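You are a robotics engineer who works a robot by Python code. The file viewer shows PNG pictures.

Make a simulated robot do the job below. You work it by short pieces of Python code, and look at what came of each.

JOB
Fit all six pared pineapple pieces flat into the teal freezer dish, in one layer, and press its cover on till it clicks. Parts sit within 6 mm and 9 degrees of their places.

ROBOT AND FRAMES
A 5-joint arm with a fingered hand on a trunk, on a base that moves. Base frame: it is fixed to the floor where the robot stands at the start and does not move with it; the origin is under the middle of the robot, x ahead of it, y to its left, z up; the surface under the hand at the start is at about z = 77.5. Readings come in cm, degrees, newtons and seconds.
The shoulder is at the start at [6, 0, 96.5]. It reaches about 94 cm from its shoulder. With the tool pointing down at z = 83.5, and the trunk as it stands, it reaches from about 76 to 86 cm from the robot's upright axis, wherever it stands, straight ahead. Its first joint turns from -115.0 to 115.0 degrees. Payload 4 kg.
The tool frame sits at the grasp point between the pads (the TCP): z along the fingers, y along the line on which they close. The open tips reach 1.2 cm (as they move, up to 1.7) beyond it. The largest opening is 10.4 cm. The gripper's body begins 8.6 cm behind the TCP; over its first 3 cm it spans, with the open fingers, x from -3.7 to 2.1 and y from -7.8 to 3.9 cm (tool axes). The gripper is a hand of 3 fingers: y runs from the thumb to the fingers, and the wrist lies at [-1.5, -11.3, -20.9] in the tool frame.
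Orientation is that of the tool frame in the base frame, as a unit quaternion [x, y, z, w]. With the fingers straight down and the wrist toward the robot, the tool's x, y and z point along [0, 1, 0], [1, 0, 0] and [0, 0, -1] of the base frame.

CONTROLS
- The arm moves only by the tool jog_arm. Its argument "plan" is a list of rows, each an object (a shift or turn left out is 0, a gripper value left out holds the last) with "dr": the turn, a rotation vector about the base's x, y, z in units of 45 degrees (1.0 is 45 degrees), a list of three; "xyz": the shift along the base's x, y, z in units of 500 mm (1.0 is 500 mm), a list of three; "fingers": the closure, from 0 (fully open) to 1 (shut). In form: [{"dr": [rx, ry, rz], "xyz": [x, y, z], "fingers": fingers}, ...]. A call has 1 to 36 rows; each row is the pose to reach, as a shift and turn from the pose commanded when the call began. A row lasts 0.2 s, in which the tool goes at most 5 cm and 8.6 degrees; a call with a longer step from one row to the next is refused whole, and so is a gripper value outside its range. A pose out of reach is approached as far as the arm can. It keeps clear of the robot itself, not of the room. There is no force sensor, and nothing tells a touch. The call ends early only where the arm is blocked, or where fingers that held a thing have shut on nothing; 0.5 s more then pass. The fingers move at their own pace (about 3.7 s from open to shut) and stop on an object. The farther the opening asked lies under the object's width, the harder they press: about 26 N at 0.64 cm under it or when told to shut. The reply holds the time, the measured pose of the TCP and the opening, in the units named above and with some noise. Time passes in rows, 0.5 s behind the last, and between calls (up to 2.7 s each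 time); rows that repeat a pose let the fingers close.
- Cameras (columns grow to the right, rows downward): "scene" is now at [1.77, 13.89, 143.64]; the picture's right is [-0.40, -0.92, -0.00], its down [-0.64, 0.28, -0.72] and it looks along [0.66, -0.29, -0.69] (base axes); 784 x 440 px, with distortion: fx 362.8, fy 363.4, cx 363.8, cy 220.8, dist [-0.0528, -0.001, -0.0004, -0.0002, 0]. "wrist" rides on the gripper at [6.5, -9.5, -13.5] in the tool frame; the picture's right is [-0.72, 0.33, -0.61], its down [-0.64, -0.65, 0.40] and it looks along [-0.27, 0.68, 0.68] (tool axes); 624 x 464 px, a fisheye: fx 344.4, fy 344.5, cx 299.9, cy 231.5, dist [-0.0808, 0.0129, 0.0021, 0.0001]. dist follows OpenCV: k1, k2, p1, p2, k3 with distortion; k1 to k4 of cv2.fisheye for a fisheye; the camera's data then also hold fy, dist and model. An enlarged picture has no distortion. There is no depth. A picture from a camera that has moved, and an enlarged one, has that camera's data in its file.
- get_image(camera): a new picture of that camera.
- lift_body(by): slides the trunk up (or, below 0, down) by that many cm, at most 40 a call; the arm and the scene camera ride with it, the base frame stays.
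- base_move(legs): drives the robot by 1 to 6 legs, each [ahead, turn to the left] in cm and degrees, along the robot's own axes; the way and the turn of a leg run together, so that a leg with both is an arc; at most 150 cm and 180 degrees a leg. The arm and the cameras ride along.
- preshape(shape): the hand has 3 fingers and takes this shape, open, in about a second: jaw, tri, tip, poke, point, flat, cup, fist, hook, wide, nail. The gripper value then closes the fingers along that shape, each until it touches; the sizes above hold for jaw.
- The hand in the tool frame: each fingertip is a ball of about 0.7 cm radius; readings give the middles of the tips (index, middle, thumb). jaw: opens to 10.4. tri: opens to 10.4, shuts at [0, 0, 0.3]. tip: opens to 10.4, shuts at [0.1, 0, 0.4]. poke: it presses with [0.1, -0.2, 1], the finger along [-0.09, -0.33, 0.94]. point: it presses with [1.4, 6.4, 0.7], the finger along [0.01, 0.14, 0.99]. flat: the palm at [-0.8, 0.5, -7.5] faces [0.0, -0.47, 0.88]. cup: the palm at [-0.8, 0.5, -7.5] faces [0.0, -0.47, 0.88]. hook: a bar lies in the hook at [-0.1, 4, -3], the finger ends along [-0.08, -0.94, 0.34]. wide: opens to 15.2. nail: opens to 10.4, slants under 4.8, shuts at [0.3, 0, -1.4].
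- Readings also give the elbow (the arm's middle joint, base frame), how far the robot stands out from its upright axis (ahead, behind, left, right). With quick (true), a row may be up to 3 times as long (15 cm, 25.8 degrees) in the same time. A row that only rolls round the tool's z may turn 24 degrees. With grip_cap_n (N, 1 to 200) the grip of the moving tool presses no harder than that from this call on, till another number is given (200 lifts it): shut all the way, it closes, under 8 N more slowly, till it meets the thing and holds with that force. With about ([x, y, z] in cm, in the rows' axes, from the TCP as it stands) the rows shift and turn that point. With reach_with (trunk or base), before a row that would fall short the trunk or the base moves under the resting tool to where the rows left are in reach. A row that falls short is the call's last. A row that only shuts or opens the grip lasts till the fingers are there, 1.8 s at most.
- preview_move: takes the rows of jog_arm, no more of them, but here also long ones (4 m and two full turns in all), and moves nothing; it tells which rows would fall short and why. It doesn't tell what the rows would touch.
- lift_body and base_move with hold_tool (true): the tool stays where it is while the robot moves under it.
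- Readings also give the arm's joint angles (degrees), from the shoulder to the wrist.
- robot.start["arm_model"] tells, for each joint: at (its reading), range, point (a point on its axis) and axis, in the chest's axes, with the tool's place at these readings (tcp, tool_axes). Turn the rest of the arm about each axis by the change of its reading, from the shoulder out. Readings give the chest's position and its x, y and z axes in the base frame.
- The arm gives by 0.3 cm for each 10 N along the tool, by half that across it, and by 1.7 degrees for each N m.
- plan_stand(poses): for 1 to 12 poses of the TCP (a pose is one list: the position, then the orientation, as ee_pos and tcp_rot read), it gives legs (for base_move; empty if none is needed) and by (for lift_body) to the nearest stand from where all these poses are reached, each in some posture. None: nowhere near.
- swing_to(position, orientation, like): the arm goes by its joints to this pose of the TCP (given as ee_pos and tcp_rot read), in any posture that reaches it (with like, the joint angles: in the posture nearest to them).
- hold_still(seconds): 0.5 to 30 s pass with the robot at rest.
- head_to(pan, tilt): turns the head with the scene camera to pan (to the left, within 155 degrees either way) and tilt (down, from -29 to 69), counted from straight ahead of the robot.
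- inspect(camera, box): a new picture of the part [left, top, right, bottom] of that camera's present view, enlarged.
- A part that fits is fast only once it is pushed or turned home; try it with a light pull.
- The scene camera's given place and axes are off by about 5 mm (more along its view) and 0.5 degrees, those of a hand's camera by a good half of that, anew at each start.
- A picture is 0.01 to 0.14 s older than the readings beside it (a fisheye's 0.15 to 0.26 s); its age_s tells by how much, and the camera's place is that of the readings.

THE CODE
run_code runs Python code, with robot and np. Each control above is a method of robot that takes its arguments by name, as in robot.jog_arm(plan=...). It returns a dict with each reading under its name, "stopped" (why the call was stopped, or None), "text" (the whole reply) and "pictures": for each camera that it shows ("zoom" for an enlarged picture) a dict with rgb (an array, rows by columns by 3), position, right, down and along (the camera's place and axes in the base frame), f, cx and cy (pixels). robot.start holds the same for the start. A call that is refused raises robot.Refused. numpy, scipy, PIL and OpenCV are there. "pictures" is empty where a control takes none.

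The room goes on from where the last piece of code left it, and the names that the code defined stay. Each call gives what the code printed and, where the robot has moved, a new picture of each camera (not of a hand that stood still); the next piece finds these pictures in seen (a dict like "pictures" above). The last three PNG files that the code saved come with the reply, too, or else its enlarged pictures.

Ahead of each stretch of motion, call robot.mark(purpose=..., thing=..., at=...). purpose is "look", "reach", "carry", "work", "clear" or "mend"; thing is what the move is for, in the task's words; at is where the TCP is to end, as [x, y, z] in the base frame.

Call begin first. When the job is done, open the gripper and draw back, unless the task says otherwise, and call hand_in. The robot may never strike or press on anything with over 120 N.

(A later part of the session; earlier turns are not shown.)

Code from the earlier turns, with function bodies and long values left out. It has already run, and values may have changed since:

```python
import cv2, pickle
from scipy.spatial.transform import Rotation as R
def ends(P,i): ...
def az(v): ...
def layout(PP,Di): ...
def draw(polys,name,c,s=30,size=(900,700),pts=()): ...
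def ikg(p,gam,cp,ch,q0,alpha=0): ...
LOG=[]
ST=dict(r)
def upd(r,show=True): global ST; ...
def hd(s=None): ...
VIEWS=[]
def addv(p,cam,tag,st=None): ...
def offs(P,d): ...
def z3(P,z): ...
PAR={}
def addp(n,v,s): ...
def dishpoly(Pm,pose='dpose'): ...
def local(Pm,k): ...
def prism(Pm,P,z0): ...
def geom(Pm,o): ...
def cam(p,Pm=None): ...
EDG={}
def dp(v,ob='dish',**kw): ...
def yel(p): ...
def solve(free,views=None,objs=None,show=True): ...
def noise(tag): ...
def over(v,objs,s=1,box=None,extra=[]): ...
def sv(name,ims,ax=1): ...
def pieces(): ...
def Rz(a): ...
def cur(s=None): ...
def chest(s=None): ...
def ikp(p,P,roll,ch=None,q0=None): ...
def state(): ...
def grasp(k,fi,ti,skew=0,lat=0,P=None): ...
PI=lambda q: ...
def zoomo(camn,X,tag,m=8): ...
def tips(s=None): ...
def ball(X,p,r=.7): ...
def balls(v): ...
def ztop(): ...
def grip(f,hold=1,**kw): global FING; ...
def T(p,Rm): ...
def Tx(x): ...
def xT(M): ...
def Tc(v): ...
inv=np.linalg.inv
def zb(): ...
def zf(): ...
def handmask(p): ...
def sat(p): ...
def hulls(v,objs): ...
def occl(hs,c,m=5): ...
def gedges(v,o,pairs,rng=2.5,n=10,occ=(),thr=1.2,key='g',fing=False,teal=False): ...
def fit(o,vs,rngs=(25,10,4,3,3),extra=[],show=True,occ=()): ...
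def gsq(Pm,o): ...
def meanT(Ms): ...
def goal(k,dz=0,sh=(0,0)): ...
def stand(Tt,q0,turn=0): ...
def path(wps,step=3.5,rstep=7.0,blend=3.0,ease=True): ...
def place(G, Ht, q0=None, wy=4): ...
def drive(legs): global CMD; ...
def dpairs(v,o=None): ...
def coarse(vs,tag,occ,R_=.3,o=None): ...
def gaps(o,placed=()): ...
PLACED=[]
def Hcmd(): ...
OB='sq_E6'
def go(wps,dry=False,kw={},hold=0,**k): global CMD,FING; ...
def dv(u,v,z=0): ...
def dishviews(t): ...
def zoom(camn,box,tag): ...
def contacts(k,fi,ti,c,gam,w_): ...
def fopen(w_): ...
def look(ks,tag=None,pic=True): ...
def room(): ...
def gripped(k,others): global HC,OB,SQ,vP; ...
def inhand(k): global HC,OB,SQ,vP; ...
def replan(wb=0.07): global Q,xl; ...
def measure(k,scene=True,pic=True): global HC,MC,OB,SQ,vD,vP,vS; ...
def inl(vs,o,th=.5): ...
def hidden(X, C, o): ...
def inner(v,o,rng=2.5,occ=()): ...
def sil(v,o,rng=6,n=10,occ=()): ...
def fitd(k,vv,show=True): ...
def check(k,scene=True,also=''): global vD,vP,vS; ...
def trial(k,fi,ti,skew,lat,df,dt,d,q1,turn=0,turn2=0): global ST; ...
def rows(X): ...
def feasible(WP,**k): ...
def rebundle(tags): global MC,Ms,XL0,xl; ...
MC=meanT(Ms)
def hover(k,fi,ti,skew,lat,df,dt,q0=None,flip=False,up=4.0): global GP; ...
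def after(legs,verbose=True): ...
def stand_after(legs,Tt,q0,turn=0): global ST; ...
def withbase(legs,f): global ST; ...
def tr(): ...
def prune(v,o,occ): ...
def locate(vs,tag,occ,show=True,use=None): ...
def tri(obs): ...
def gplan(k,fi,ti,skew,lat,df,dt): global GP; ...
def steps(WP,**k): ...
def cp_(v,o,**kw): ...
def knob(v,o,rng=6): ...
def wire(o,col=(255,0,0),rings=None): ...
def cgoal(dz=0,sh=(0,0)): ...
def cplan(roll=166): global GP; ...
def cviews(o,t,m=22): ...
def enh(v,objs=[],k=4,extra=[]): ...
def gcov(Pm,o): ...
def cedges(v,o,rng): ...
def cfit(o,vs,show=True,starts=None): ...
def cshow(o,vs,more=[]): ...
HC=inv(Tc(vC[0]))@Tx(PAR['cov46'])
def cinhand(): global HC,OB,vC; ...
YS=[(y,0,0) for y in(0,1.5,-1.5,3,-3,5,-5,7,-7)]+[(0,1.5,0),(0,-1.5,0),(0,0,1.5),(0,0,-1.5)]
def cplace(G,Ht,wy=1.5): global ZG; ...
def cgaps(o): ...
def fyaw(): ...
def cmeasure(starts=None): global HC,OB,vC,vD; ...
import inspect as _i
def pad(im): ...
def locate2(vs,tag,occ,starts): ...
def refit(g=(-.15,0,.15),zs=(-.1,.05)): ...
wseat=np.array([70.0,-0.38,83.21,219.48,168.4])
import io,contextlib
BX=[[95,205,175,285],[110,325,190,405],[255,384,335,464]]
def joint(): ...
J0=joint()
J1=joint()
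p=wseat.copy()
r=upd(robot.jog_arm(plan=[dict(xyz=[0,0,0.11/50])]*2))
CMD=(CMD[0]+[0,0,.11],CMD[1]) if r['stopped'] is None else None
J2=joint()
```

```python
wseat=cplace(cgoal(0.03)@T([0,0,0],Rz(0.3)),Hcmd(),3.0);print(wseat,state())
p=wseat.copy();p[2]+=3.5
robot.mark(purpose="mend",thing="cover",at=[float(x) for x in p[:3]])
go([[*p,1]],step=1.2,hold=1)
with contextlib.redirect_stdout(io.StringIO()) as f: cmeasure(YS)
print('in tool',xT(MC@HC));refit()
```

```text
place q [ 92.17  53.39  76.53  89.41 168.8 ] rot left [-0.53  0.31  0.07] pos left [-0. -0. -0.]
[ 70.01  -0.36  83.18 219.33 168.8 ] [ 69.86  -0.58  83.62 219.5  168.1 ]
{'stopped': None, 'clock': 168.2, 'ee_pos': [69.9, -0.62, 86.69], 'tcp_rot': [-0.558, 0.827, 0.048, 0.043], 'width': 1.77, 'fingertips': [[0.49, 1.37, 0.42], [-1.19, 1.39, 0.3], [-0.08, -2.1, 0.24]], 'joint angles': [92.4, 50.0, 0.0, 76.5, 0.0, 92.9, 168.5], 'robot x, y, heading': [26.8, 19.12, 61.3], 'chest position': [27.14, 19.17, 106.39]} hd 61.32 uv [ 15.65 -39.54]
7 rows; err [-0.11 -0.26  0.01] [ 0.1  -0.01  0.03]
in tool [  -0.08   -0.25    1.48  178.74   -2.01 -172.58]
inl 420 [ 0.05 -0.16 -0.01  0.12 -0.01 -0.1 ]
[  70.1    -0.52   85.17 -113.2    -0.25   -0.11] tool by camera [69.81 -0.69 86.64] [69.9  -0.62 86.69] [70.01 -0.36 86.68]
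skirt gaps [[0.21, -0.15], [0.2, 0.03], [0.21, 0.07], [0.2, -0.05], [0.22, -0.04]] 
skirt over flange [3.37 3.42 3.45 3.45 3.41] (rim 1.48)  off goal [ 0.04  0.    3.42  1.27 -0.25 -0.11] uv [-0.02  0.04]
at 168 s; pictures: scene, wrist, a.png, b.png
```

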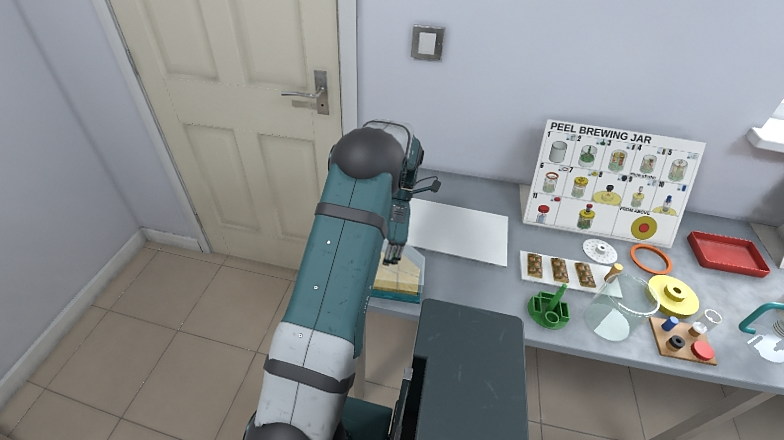

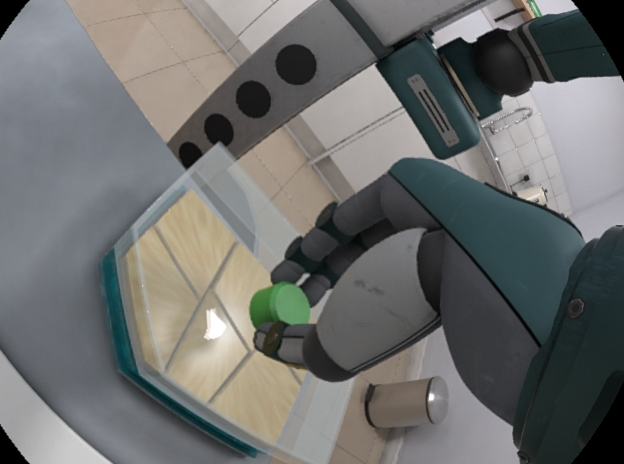

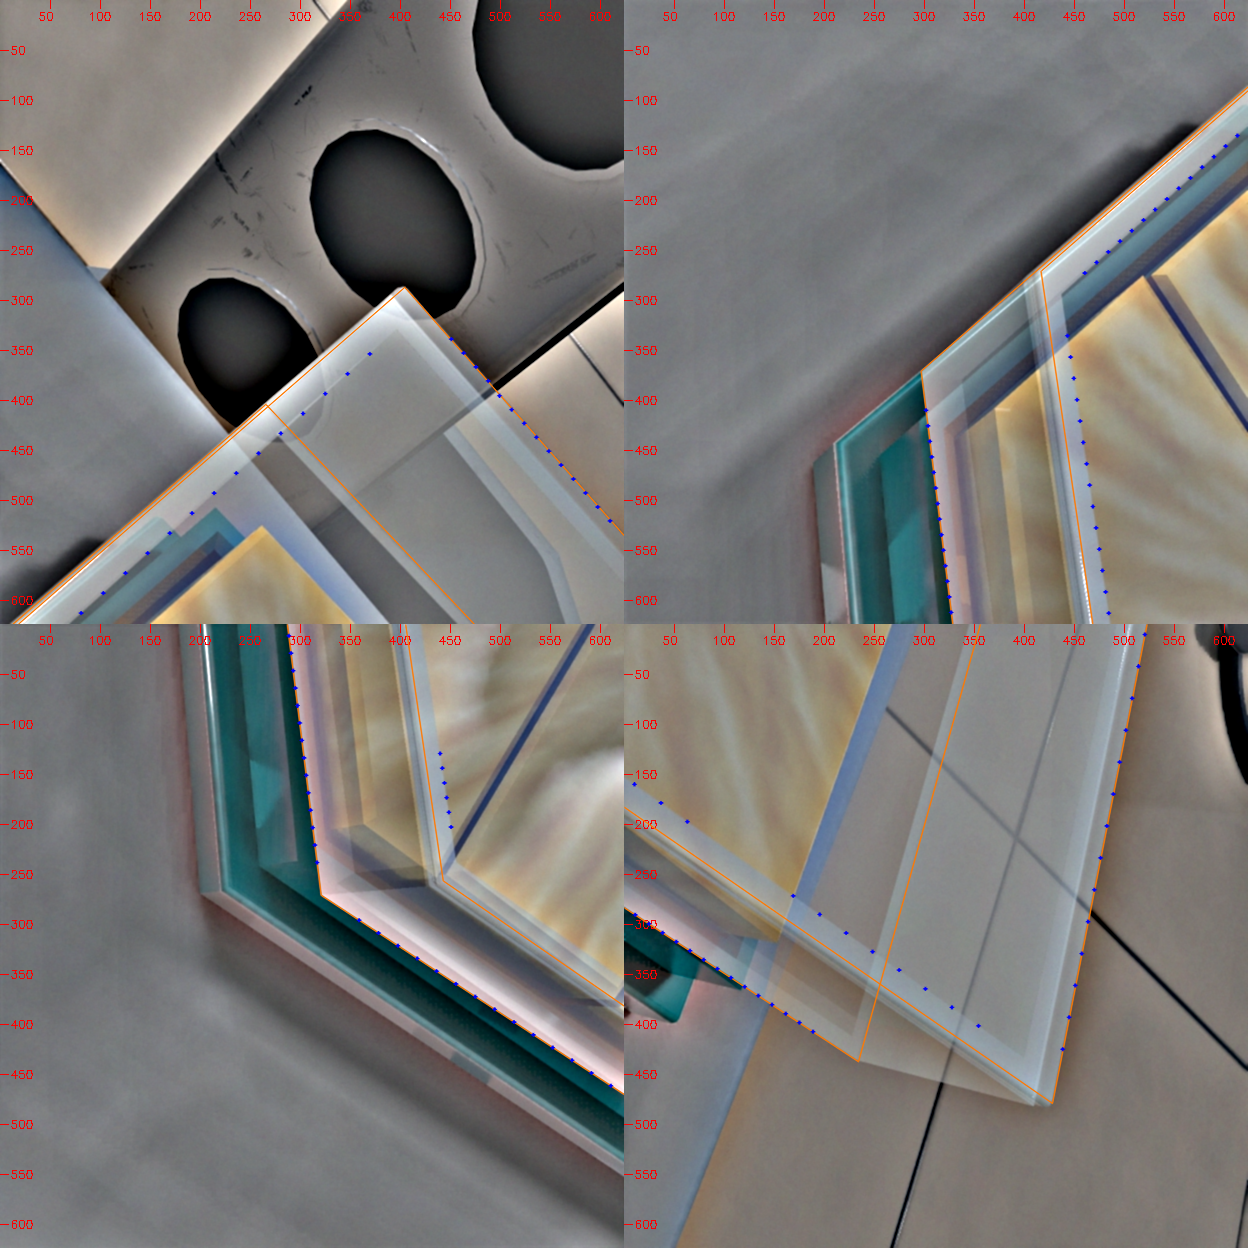

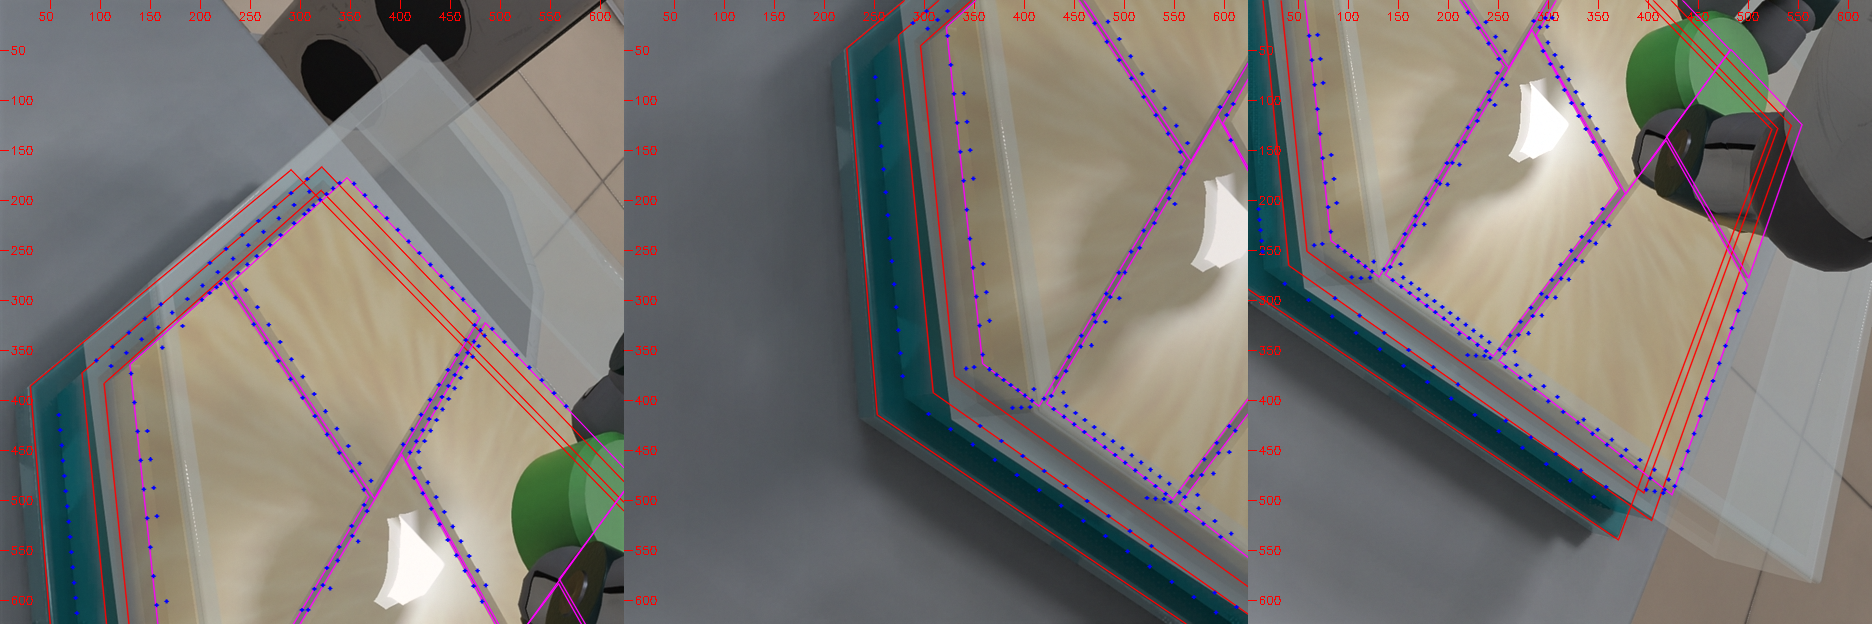

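```python
np.set_printoptions(precision=3)
for v in (213,221,229,237,245,253,261,269,277,285):
    t=VIEWS[v]['tag'];print(t,xT(MC@inv(Tc(v))@Tx(PAR['cov'+t[1:]])),PAR['cov'+t[1:]])
np.set_printoptions(precision=2)
```

```text
w52 [   0.047   -0.232    1.51   176.798   -0.946 -171.414] [  69.978   -0.56    84.763 -114.155   -0.561    0.239]
w53 [   0.048   -0.232    1.508  176.811   -0.933 -171.426] [  70.058   -0.474   82.712 -114.279   -0.67     0.554]
w54 [  -0.008   -0.203    1.381  176.903   -0.86  -172.331] [  70.048   -0.497   81.773 -114.224    0.046    0.069]
w55 [   0.021   -0.194    1.518  176.867   -1.367 -171.873] [  70.092   -0.482   82.089 -114.199   -0.475   -0.055]
w56 [   0.007   -0.196    1.532  176.937   -1.574 -172.219] [  70.073   -0.564   85.364 -114.16    -0.189   -0.447]
w57 [  -0.019   -0.199    1.512  177.263   -1.705 -171.68 ] [  70.086   -0.439   81.971 -113.901   -0.559    0.231]
w58 [  -0.145   -0.276    1.23   177.33    -1.449 -172.353] [  70.052   -0.506   81.783 -114.059    0.051    0.111]
w59 [  -0.084   -0.253    1.486  177.566   -1.874 -172.465] [  70.052   -0.507   81.783 -114.045    0.057    0.079]
w60 [  -0.057   -0.248    1.472  177.782   -1.694 -172.129] [  70.065   -0.5     82.044 -113.818   -0.241    0.313]
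w61 [  -0.084   -0.25     1.476  178.742   -2.009 -172.576] [  70.096   -0.515   85.175 -113.197   -0.248   -0.11 ]
at 168 s; pictures: none, as the robot has not moved
```

```python
def warp(v,ref):
    a,b=VIEWS[v],VIEWS[ref];s=a['f']/b['f'];A_=np.array([[s,0,a['cx']-s*b['cx']],[0,s,a['cy']-s*b['cy']]]);h,w_=b['rgb'].shape[:2]
    return cv2.warpAffine(a['rgb'],A_,(w_,h),flags=cv2.INTER_LINEAR|cv2.WARP_INVERSE_MAP,borderMode=cv2.BORDER_REPLICATE)
def gm(im):
    x=im.astype(np.float32);g=(x[...,1]-(x[...,0]+x[...,2])/2)/(x[...,1]+5);m=(g>.2).astype(np.uint8)
    n,l,s,c=cv2.connectedComponentsWithStats(m);k=1+s[1:,4].argmax();return (l==k),c[k],s[k,4]
def kshift(v,ref):
    a=warp(v,ref).astype(np.float32);b=VIEWS[ref]['rgb'].astype(np.float32);m=cv2.dilate(gm(b)[0].astype(np.uint8),np.ones((15,15),np.uint8))
    f_=lambda x:cv2.GaussianBlur(x[...,1]-(x[...,0]+x[...,2])/2,(0,0),1.5)
    d=gm(a)[1]-gm(b)[1];W0=np.array([[1,0,-d[0]],[0,1,-d[1]]],np.float32)
    cc,W1=cv2.findTransformECC(f_(a),f_(b),W0,cv2.MOTION_TRANSLATION,(3,100,1e-6),m,1);return -W1[:,2],d,gm(a)[2],round(cc,4)
for v in (213,221,229,237,245,253,261,269,277,285): print(VIEWS[v]['tag'],*kshift(v,277))
sv('a.png',[warp(v,277) for v in(261,269,277)])
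```

```text
w52 [-12.22  -9.15] [-19.71  26.29] 115650 0.9227
w53 [-11.72  -9.17] [-12.31  -9.11] 97956 0.9571
w54 [  3.25 -11.71] [  4.03 -11.8 ] 100473 0.9813
w55 [ -7.94 -11.57] [ -8.3  -11.76] 97696 0.9746
w56 [ -9.02 -11.57] [-16.    22.48] 114150 0.9167
w57 [-3.57 -7.39] [-4.52 -7.26] 98401 0.9842
w58 [25.08  3.13] [26.41  4.9 ] 104480 0.904
w59 [0.94 2.39] [0.94 2.52] 100174 0.9906
w60 [0. 0.] [0. 0.] 99836 1.0
w61 [1.2  1.44] [-5.22 35.78] 116972 0.9484
at 168 s; pictures: a.png
```

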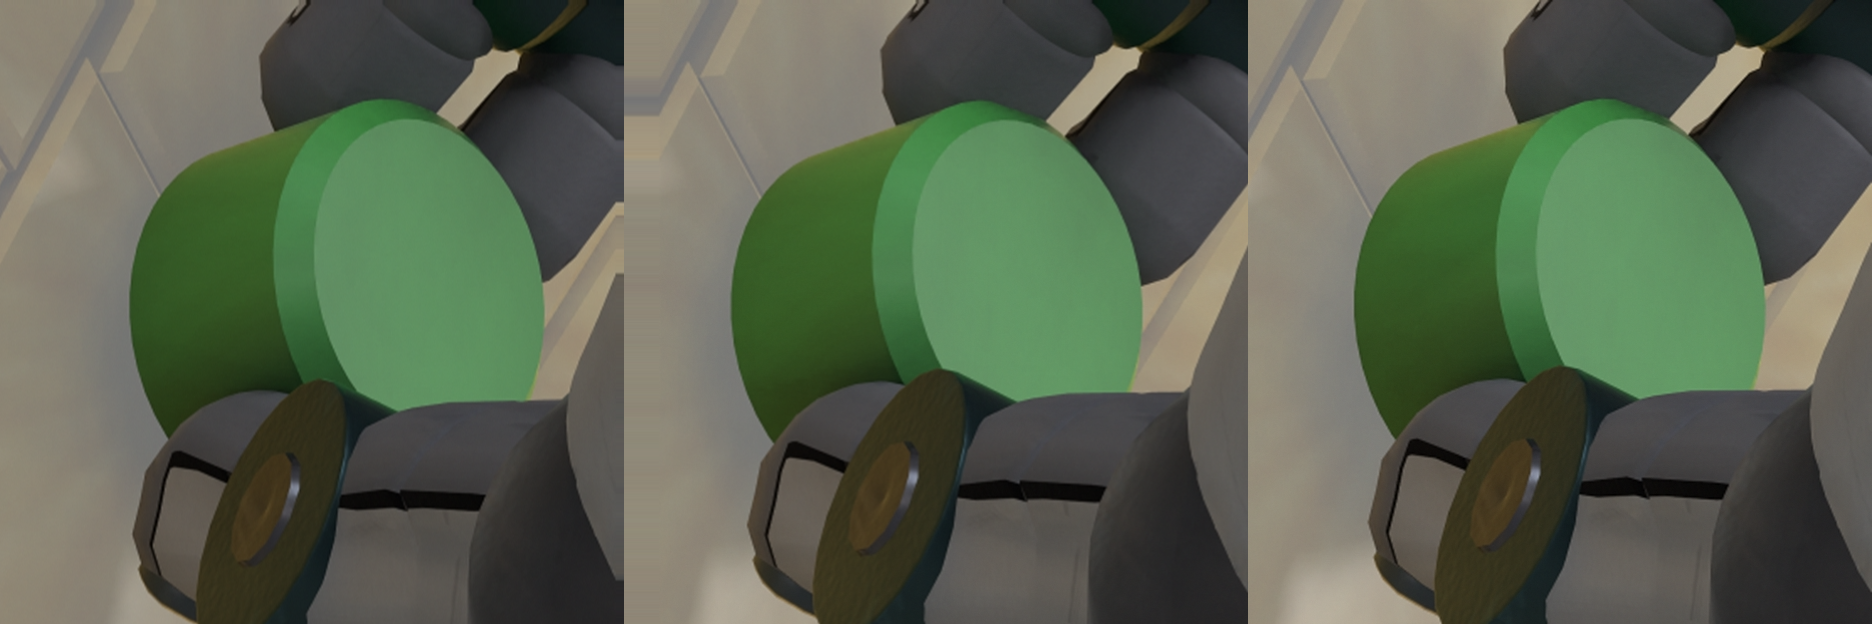

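```python
wseat=cplace(cgoal(0.03),Hcmd(),3.0);print(wseat,state())
p=wseat.copy();p[2]+=1.85
robot.mark(purpose="carry",thing="cover",at=[float(x) for x in wseat[:3]])
go([[*p,1]],step=1.0,hold=0)
with contextlib.redirect_stdout(io.StringIO()) as f: cmeasure(YS)
print('in tool',xT(MC@HC));refit()
```

```text
place q [ 91.92  53.41  76.36  89.75 170.57] rot left [-1.11  0.64  0.14] pos left [-0. -0. -0.]
[ 70.02  -0.28  83.29 219.52 170.57] [ 69.9   -0.62  86.69 219.4  168.5 ]
{'stopped': None, 'clock': 169.4, 'ee_pos': [69.93, -0.3, 85.13], 'tcp_rot': [-0.552, 0.832, 0.046, 0.035], 'width': 1.77, 'fingertips': [[0.49, 1.37, 0.42], [-1.13, 1.5, 0.31], [-0.21, -1.92, 0.2]], 'joint angles': [92.1, 51.8, 0.0, 76.1, 0.0, 91.8, 170.1], 'robot x, y, heading': [26.8, 19.12, 61.3], 'chest position': [27.15, 19.17, 106.39]} hd 61.32 uv [ 15.65 -39.53]
5 rows; err [-0.09 -0.02 -0.01] [ 0.28 -0.06  0.3 ]
in tool [  -0.15   -0.26    1.47 -178.31   -2.84 -172.48]
inl 338 [ 0.01 -0.09  0.03  0.11 -0.03 -0.04]
[  70.25   -0.34   83.75 -111.14   -1.4     0.03] tool by camera [69.94 -0.55 85.2 ] [69.93 -0.3  85.13] [70.02 -0.28 85.14]
skirt gaps [[0.4, -0.53], [0.24, -0.21], [0.33, -0.04], [0.39, -0.26], [0.58, -0.11]] 
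skirt over flange [1.76 2.13 2.2  2.12 1.86] (rim 1.48)  off goal [ 0.19  0.18  2.    3.33 -1.4   0.03] uv [-0.24  0.1 ]
at 169 s; pictures: scene, wrist, a.png, b.png
```

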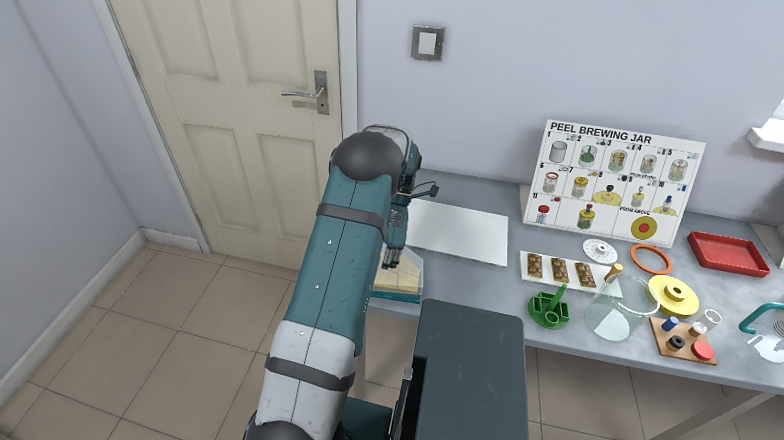

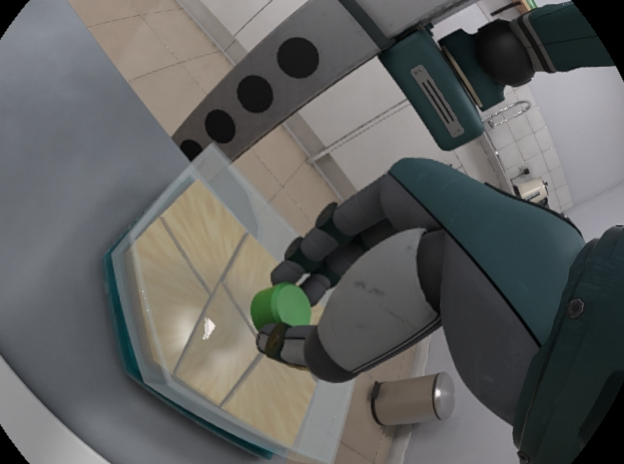

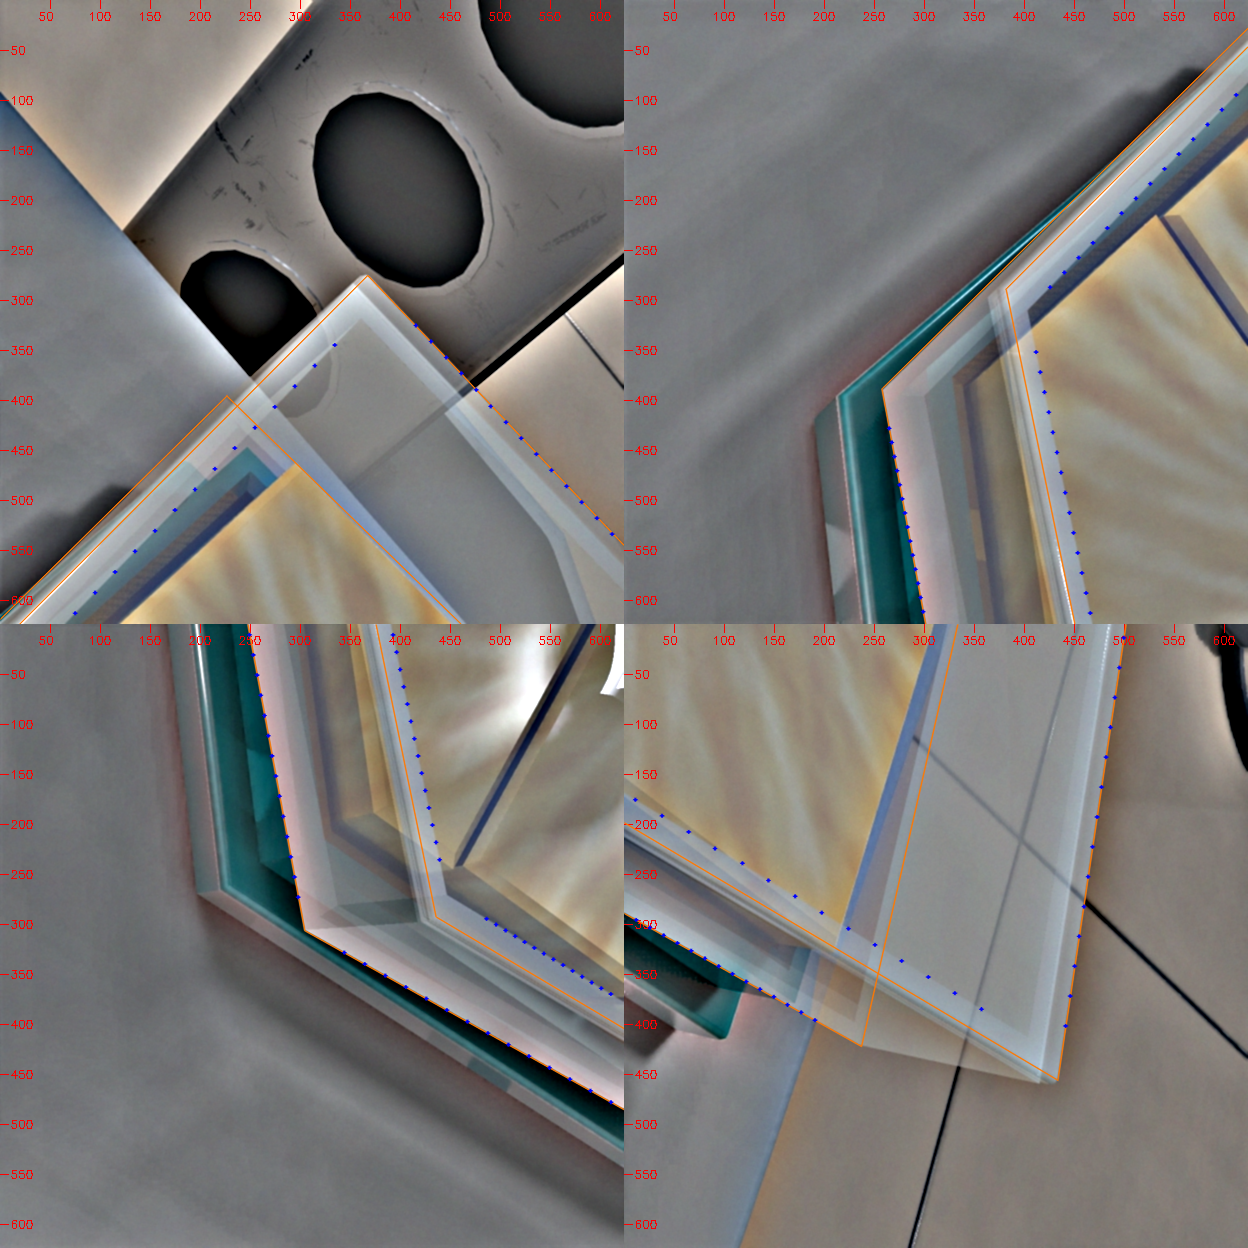

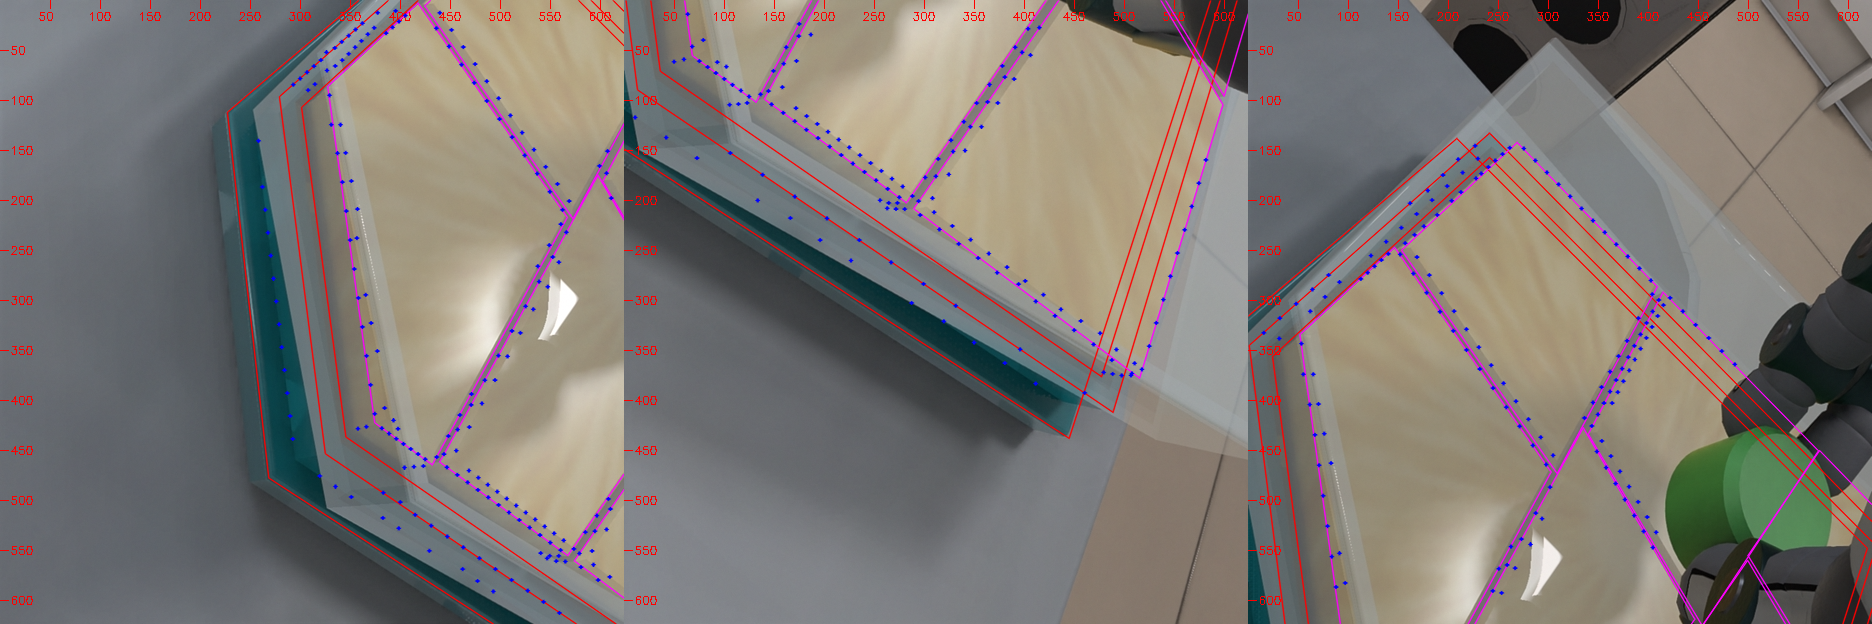

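```python
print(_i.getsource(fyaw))
it=list(VIEWS.items()) if isinstance(VIEWS,dict) else list(enumerate(VIEWS))
for k in [k for k in PAR if k.startswith('cov') and k[3:].isdigit()]:
    vv=[e[0] for e in EDG if e[1]==k]
    if vv:
        v=min(vv);s=VIEWS[v]['st'];print(k,v,s['clock'],xT(MC@inv(Tc(v))@Tx(PAR[k])),s['width'],s['fingertips'])
print(type(LOG[-1]))
for s in LOG[-26:]: print(s['clock'],s['ee_pos'],s['width'],s['fingertips'])
```

```text
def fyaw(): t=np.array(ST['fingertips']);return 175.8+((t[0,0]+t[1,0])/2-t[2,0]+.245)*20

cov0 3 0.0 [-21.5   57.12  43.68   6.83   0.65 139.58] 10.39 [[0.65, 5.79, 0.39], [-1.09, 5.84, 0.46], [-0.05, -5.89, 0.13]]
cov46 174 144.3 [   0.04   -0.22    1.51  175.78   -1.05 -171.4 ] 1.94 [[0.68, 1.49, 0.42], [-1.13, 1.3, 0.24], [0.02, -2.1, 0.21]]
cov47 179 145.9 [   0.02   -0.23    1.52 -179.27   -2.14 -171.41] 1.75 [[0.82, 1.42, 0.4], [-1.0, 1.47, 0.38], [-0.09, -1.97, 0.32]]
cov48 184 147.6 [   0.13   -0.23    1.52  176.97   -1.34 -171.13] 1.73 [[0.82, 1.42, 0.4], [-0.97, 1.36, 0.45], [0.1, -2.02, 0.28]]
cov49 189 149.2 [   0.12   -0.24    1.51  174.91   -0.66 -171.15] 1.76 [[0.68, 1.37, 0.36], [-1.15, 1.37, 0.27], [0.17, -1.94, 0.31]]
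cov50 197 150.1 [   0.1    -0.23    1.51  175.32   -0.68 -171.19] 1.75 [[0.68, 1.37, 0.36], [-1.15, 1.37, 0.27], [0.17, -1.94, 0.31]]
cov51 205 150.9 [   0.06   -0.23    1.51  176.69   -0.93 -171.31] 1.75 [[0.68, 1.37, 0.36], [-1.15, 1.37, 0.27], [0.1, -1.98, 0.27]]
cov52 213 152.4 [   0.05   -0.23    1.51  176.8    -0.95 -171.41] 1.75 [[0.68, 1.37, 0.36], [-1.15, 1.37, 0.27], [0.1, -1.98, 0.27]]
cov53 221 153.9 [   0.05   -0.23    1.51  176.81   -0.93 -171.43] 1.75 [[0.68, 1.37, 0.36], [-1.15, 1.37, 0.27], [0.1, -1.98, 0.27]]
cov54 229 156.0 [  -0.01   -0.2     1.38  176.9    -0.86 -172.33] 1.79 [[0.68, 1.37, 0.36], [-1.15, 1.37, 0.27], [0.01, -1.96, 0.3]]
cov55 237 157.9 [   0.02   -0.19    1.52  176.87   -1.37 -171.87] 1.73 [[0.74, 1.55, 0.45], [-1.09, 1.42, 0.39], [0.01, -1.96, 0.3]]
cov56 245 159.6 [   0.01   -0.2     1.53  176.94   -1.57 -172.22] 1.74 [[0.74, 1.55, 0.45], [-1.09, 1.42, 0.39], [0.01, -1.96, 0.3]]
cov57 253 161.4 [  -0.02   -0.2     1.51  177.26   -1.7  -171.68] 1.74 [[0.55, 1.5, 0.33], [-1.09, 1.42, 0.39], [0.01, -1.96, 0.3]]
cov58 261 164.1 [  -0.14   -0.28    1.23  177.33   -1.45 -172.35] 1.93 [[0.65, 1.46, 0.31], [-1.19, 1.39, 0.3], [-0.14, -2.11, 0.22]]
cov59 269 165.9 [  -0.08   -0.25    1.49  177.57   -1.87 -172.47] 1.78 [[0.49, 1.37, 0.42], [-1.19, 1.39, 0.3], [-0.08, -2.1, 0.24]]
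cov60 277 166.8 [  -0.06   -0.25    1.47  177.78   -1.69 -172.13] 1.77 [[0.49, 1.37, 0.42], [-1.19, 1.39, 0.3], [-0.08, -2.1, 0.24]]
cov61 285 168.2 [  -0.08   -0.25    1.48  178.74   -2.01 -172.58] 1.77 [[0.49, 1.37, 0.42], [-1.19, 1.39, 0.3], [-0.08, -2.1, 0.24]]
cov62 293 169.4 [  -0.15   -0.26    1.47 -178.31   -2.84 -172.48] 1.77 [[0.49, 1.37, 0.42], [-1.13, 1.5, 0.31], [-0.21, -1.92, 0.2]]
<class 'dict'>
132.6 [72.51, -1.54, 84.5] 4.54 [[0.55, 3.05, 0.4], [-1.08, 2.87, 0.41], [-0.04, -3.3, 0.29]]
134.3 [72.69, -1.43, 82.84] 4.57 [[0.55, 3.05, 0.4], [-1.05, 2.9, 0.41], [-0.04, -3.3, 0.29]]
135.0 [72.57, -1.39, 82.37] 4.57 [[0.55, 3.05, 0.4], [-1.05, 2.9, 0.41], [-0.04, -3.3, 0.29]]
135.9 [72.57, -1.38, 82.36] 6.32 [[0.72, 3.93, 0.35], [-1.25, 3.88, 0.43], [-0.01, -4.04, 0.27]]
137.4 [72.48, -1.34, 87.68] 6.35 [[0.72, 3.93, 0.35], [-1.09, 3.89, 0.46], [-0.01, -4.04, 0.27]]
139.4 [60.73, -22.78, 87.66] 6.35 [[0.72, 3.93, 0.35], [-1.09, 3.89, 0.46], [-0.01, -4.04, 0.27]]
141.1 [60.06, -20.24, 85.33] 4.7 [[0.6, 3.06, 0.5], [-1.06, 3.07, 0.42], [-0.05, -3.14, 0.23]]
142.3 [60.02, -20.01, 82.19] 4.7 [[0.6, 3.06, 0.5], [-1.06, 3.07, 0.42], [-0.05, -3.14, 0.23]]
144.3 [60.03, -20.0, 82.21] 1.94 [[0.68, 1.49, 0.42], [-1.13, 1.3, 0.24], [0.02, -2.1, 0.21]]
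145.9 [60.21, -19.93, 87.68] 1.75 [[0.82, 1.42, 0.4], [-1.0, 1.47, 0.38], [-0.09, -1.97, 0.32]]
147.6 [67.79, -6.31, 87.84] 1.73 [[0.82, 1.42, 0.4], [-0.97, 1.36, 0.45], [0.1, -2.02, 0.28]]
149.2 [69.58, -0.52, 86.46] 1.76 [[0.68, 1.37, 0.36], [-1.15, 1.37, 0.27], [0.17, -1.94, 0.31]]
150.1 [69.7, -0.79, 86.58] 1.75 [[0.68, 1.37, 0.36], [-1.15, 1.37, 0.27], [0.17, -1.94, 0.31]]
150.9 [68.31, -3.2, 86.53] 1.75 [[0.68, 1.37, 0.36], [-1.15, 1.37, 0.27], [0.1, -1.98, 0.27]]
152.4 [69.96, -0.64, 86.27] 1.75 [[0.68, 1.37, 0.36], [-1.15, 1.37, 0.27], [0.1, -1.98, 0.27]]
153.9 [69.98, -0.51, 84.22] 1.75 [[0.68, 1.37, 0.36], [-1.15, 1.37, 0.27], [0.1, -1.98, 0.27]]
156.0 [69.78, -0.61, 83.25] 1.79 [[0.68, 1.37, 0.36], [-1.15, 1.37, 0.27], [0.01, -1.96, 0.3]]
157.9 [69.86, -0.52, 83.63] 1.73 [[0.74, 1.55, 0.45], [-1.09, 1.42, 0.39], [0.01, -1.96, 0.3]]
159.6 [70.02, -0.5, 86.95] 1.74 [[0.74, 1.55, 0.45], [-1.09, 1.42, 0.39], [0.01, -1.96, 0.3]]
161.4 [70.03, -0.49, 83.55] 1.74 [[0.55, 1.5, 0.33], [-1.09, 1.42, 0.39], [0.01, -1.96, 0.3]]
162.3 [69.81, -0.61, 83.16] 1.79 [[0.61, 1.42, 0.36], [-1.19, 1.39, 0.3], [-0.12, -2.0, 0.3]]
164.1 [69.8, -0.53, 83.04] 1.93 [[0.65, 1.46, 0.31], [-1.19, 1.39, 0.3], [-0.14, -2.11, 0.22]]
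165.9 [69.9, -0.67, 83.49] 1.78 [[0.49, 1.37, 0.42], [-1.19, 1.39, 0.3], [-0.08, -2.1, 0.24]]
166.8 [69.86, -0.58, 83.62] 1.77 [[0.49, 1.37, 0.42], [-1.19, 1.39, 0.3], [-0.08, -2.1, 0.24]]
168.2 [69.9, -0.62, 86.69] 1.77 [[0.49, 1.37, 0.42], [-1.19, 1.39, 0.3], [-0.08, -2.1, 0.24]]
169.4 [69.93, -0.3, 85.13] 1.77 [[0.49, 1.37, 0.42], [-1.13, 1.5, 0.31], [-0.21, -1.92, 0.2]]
at 169 s; pictures: none, as the robot has not moved
```

```python
upd(robot.hold_still(seconds=1.5))
YS2=YS+[(-9,0,0),(9,0,0)]
with contextlib.redirect_stdout(io.StringIO()) as f: cmeasure(YS2)
print('in tool',xT(MC@HC));refit()
print([(s['clock'],s['joint angles'][6]) for s in LOG[-19:]])
```

```text
{'stopped': None, 'clock': 170.9, 'ee_pos': [69.93, -0.31, 85.18], 'tcp_rot': [-0.552, 0.832, 0.046, 0.035], 'width': 1.77, 'fingertips': [[0.49, 1.37, 0.42], [-0.99, 1.47, 0.38], [-0.11, -2.14, 0.14]], 'joint angles': [92.1, 51.7, 0.0, 76.1, 0.0, 91.9, 170.1], 'robot x, y, heading': [26.8, 19.12, 61.3], 'chest position': [27.14, 19.17, 106.39]} hd 61.32 uv [ 15.65 -39.54]
in tool [  -0.12   -0.27    1.47 -178.23   -2.59 -172.46]
inl 361 [-0.08 -0.07 -0.07  0.07 -0.01 -0.06]
[  70.24   -0.38   83.7  -111.06   -1.31    0.23] tool by camera [69.93 -0.56 85.16] [69.93 -0.31 85.18] [70.02 -0.28 85.14]
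skirt gaps [[0.42, -0.53], [0.29, -0.17], [0.36, -0.02], [0.39, -0.28], [0.55, -0.16]] 
skirt over flange [1.73 2.1  2.13 2.04 1.79] (rim 1.48)  off goal [ 0.18  0.14  1.94  3.42 -1.31  0.23] uv [-0.2   0.11]
[(144.3, 166.1), (145.9, 166.2), (147.6, 166.2), (149.2, 162.7), (150.1, 162.9), (150.9, 162.9), (152.4, 167.1), (153.9, 167.5), (156.0, 167.5), (157.9, 167.6), (159.6, 167.5), (161.4, 167.8), (162.3, 167.6), (164.1, 167.9), (165.9, 168.1), (166.8, 168.1), (168.2, 168.5), (169.4, 170.1), (170.9, 170.1)]
at 171 s; pictures: scene, wrist, a.png, b.png
```

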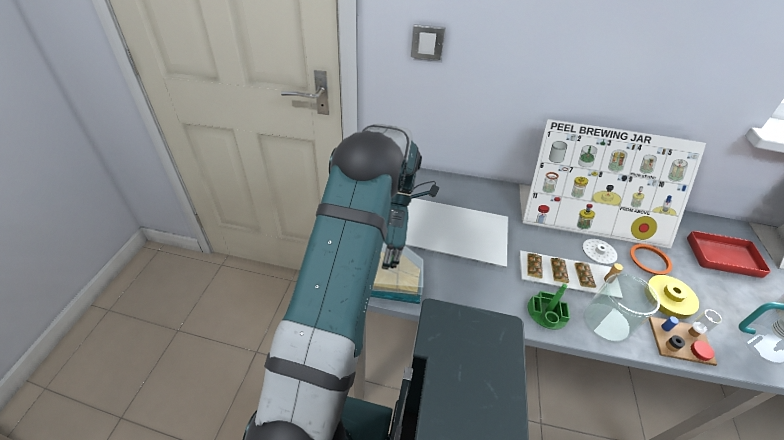

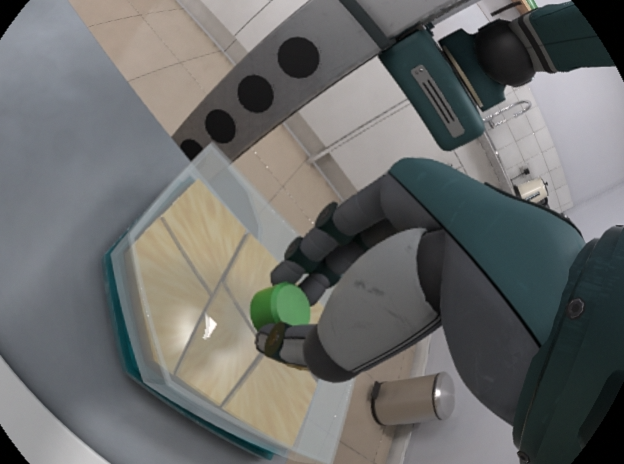

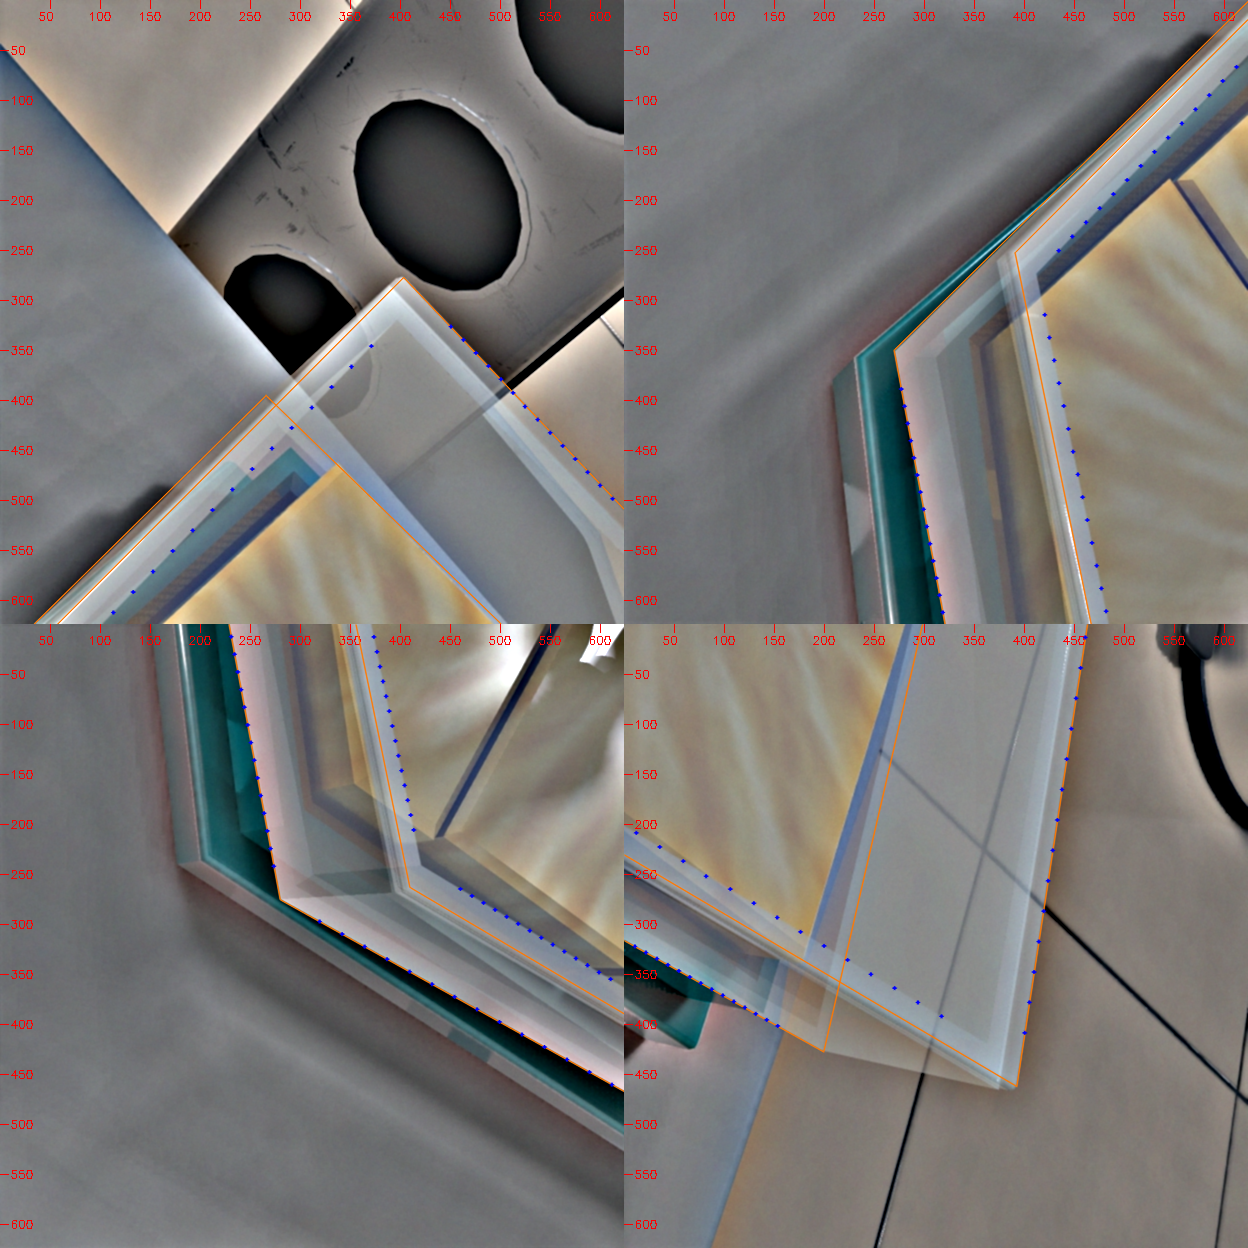

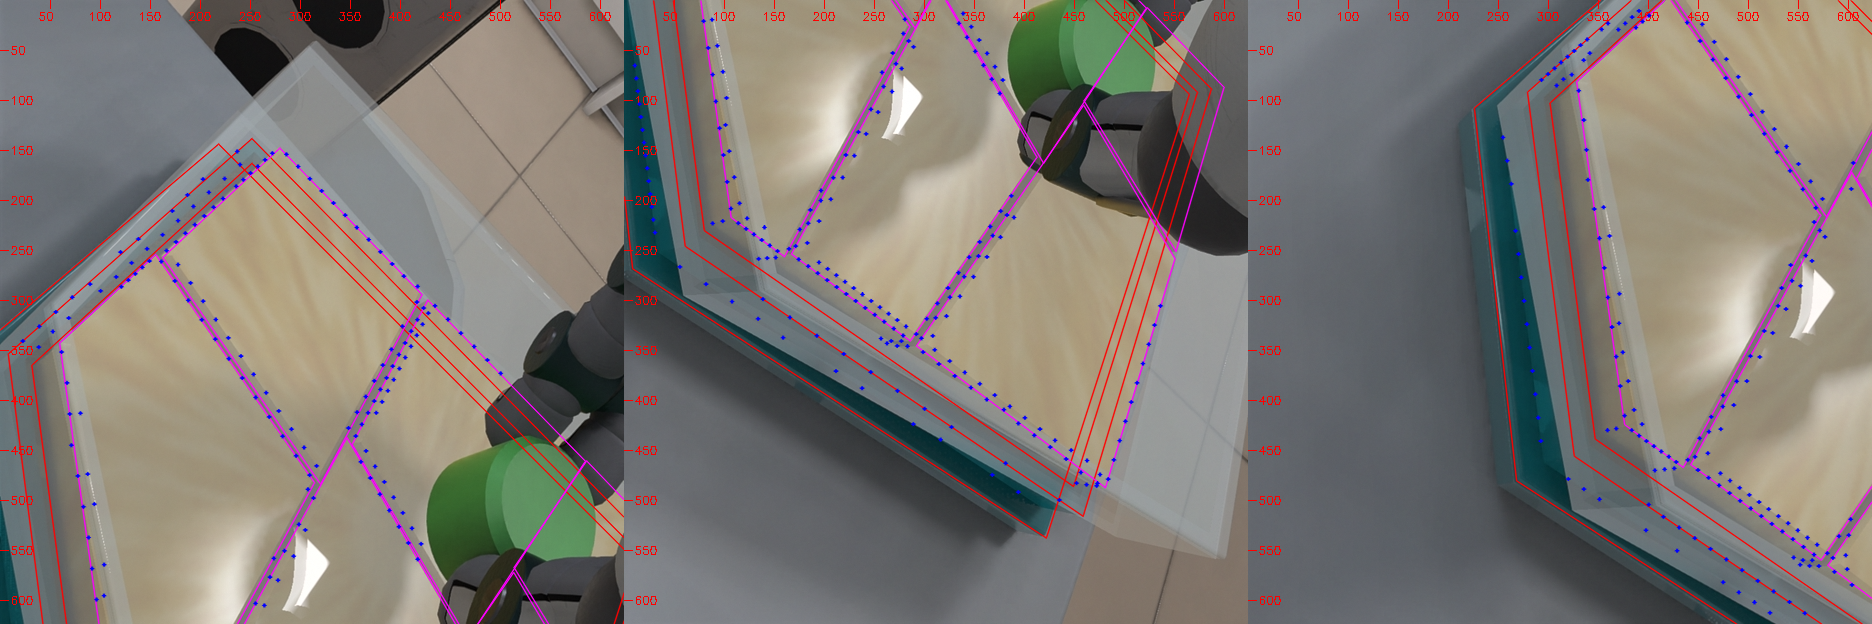

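```python
x=PAR[OB];co,h,ci,kx,ky=PAR['cgeo'][:5];Wd,Ld,a_,b_=PAR['dsz'];Dp=np.array([[0,0],[Wd,0],[Wd,a_],[b_,Ld],[0,Ld]])-[kx,ky]
Bi=R.from_euler('zxy',x[3:6],degrees=True).apply(z3(offs(Dp,ci),-h+.5))+x[:3]
for m in PLACED:
    G=geom(PAR,m+'d');print(m,min(cv2.pointPolygonTest(Bi[:,:2].astype(np.float32),(float(g[0]),float(g[1])),True) for g in G))
for wy in(3,10): print(cplace(cgoal(1.9),Hcmd(),wy))
```

```text
E 0.23607361527354517
A 0.29476808071139043
C 0.007386336849991529
D 0.3080752798132803
F 0.29869461520420176
B 0.7248626521132184
place q [ 91.97  51.49  76.74  91.35 171.5 ] rot left [-1.77  0.65  2.66] pos left [-0. -0. -0.]
[ 69.88  -0.31  85.1  219.58 171.5 ]
place q [ 92.    48.11  81.89  85.7  171.5 ] rot left [-3.83 -2.65  2.56] pos left [-0.02 -0.03 -0.  ]
[ 69.6   -0.18  85.07 215.7  171.5 ]
at 171 s; pictures: none, as the robot has not moved
```

```python
p=np.r_[CMD[0]+[-0.05,0,1.6],219.5,170.3]
robot.mark(purpose="mend",thing="cover",at=[float(x) for x in p[:3]])
go([[*p,1]],step=1.0,hold=1)
with contextlib.redirect_stdout(io.StringIO()) as f: cmeasure(YS2)
print('in tool',xT(MC@HC));refit()
def standscan(ds):
    global ST
    S=ST;Ht=inv(T(*cur()))@Tx(PAR[OB][:6]);h=np.radians(hd())
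    try:
        for d in ds:
            ST=dict(S);ST['chest position']=list(np.array(S['chest position'])+d*np.array([np.cos(h),np.sin(h),0]));print(d,end=' ');cplace(cgoal(2),Ht,5)
    finally: ST=S
standscan([-4,0,3,4,5,6,7,8,10])
```

```text
{'stopped': None, 'clock': 172.2, 'ee_pos': [70.02, -0.34, 86.79], 'tcp_rot': [-0.552, 0.832, 0.046, 0.035], 'width': 1.78, 'fingertips': [[0.49, 1.37, 0.42], [-1.0, 1.44, 0.36], [-0.12, -2.1, 0.25]], 'joint angles': [92.1, 50.0, 0.0, 76.5, 0.0, 93.2, 170.1], 'robot x, y, heading': [26.8, 19.12, 61.3], 'chest position': [27.15, 19.17, 106.39]} hd 61.32 uv [ 15.65 -39.53]
6 rows; err [ 0.05 -0.06  0.05] [0.14 0.04 0.15]
in tool [  -0.07   -0.27    1.46  179.71   -2.32 -172.64]
inl 450 [-0.05 -0.16 -0.03  0.12 -0.03 -0.01]
[  70.07   -0.38   85.32 -113.15   -1.02    0.35] tool by camera [69.78 -0.5  86.78] [70.02 -0.34 86.79] [69.97 -0.28 86.74]
skirt gaps [[0.31, -0.06], [0.14, -0.04], [0.11, -0.04], [0.11, -0.15], [0.29, 0.01]] 
skirt over flange [3.41 3.71 3.72 3.63 3.42] (rim 1.48)  off goal [ 0.01  0.14  3.57  1.32 -1.02  0.35] uv [-0.14 -0.05]
-4 place q [ 87.08  49.77  79.09  88.71 171.5 ] rot left [-2.75 -1.05  5.12] pos left [-0.01 -0.01 -0.  ]
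0 place q [ 91.92  51.72  76.09  91.86 171.5 ] rot left [-1.72  0.87  0.31] pos left [-0. -0. -0.]
3 place q [ 96.28  52.14  75.22  92.43 166.3 ] rot left [ 1.14 -0.82 -0.06] pos left [0. 0. 0.]
4 place q [ 97.74  52.25  74.96  92.49 164.47] rot left [ 2.04 -1.58 -0.11] pos left [0. 0. 0.]
5 place q [ 99.19  52.36  74.69  92.51 162.65] rot left [ 2.88 -2.39 -0.15] pos left [0. 0. 0.]
6 place q [100.62  52.46  74.41  92.5  160.86] rot left [ 3.65 -3.25 -0.2 ] pos left [0. 0. 0.]
7 place q [102.04  52.57  74.12  92.45 159.1 ] rot left [ 4.36 -4.15 -0.24] pos left [0. 0. 0.]
8 place q [103.44  52.69  73.81  92.37 157.36] rot left [ 4.99 -5.08 -0.28] pos left [0. 0. 0.]
10 place q [106.19  52.95  73.1   92.15 153.99] rot left [ 6.06 -7.   -0.36] pos left [0. 0. 0.]
at 172 s; pictures: scene, wrist, a.png, b.png
```

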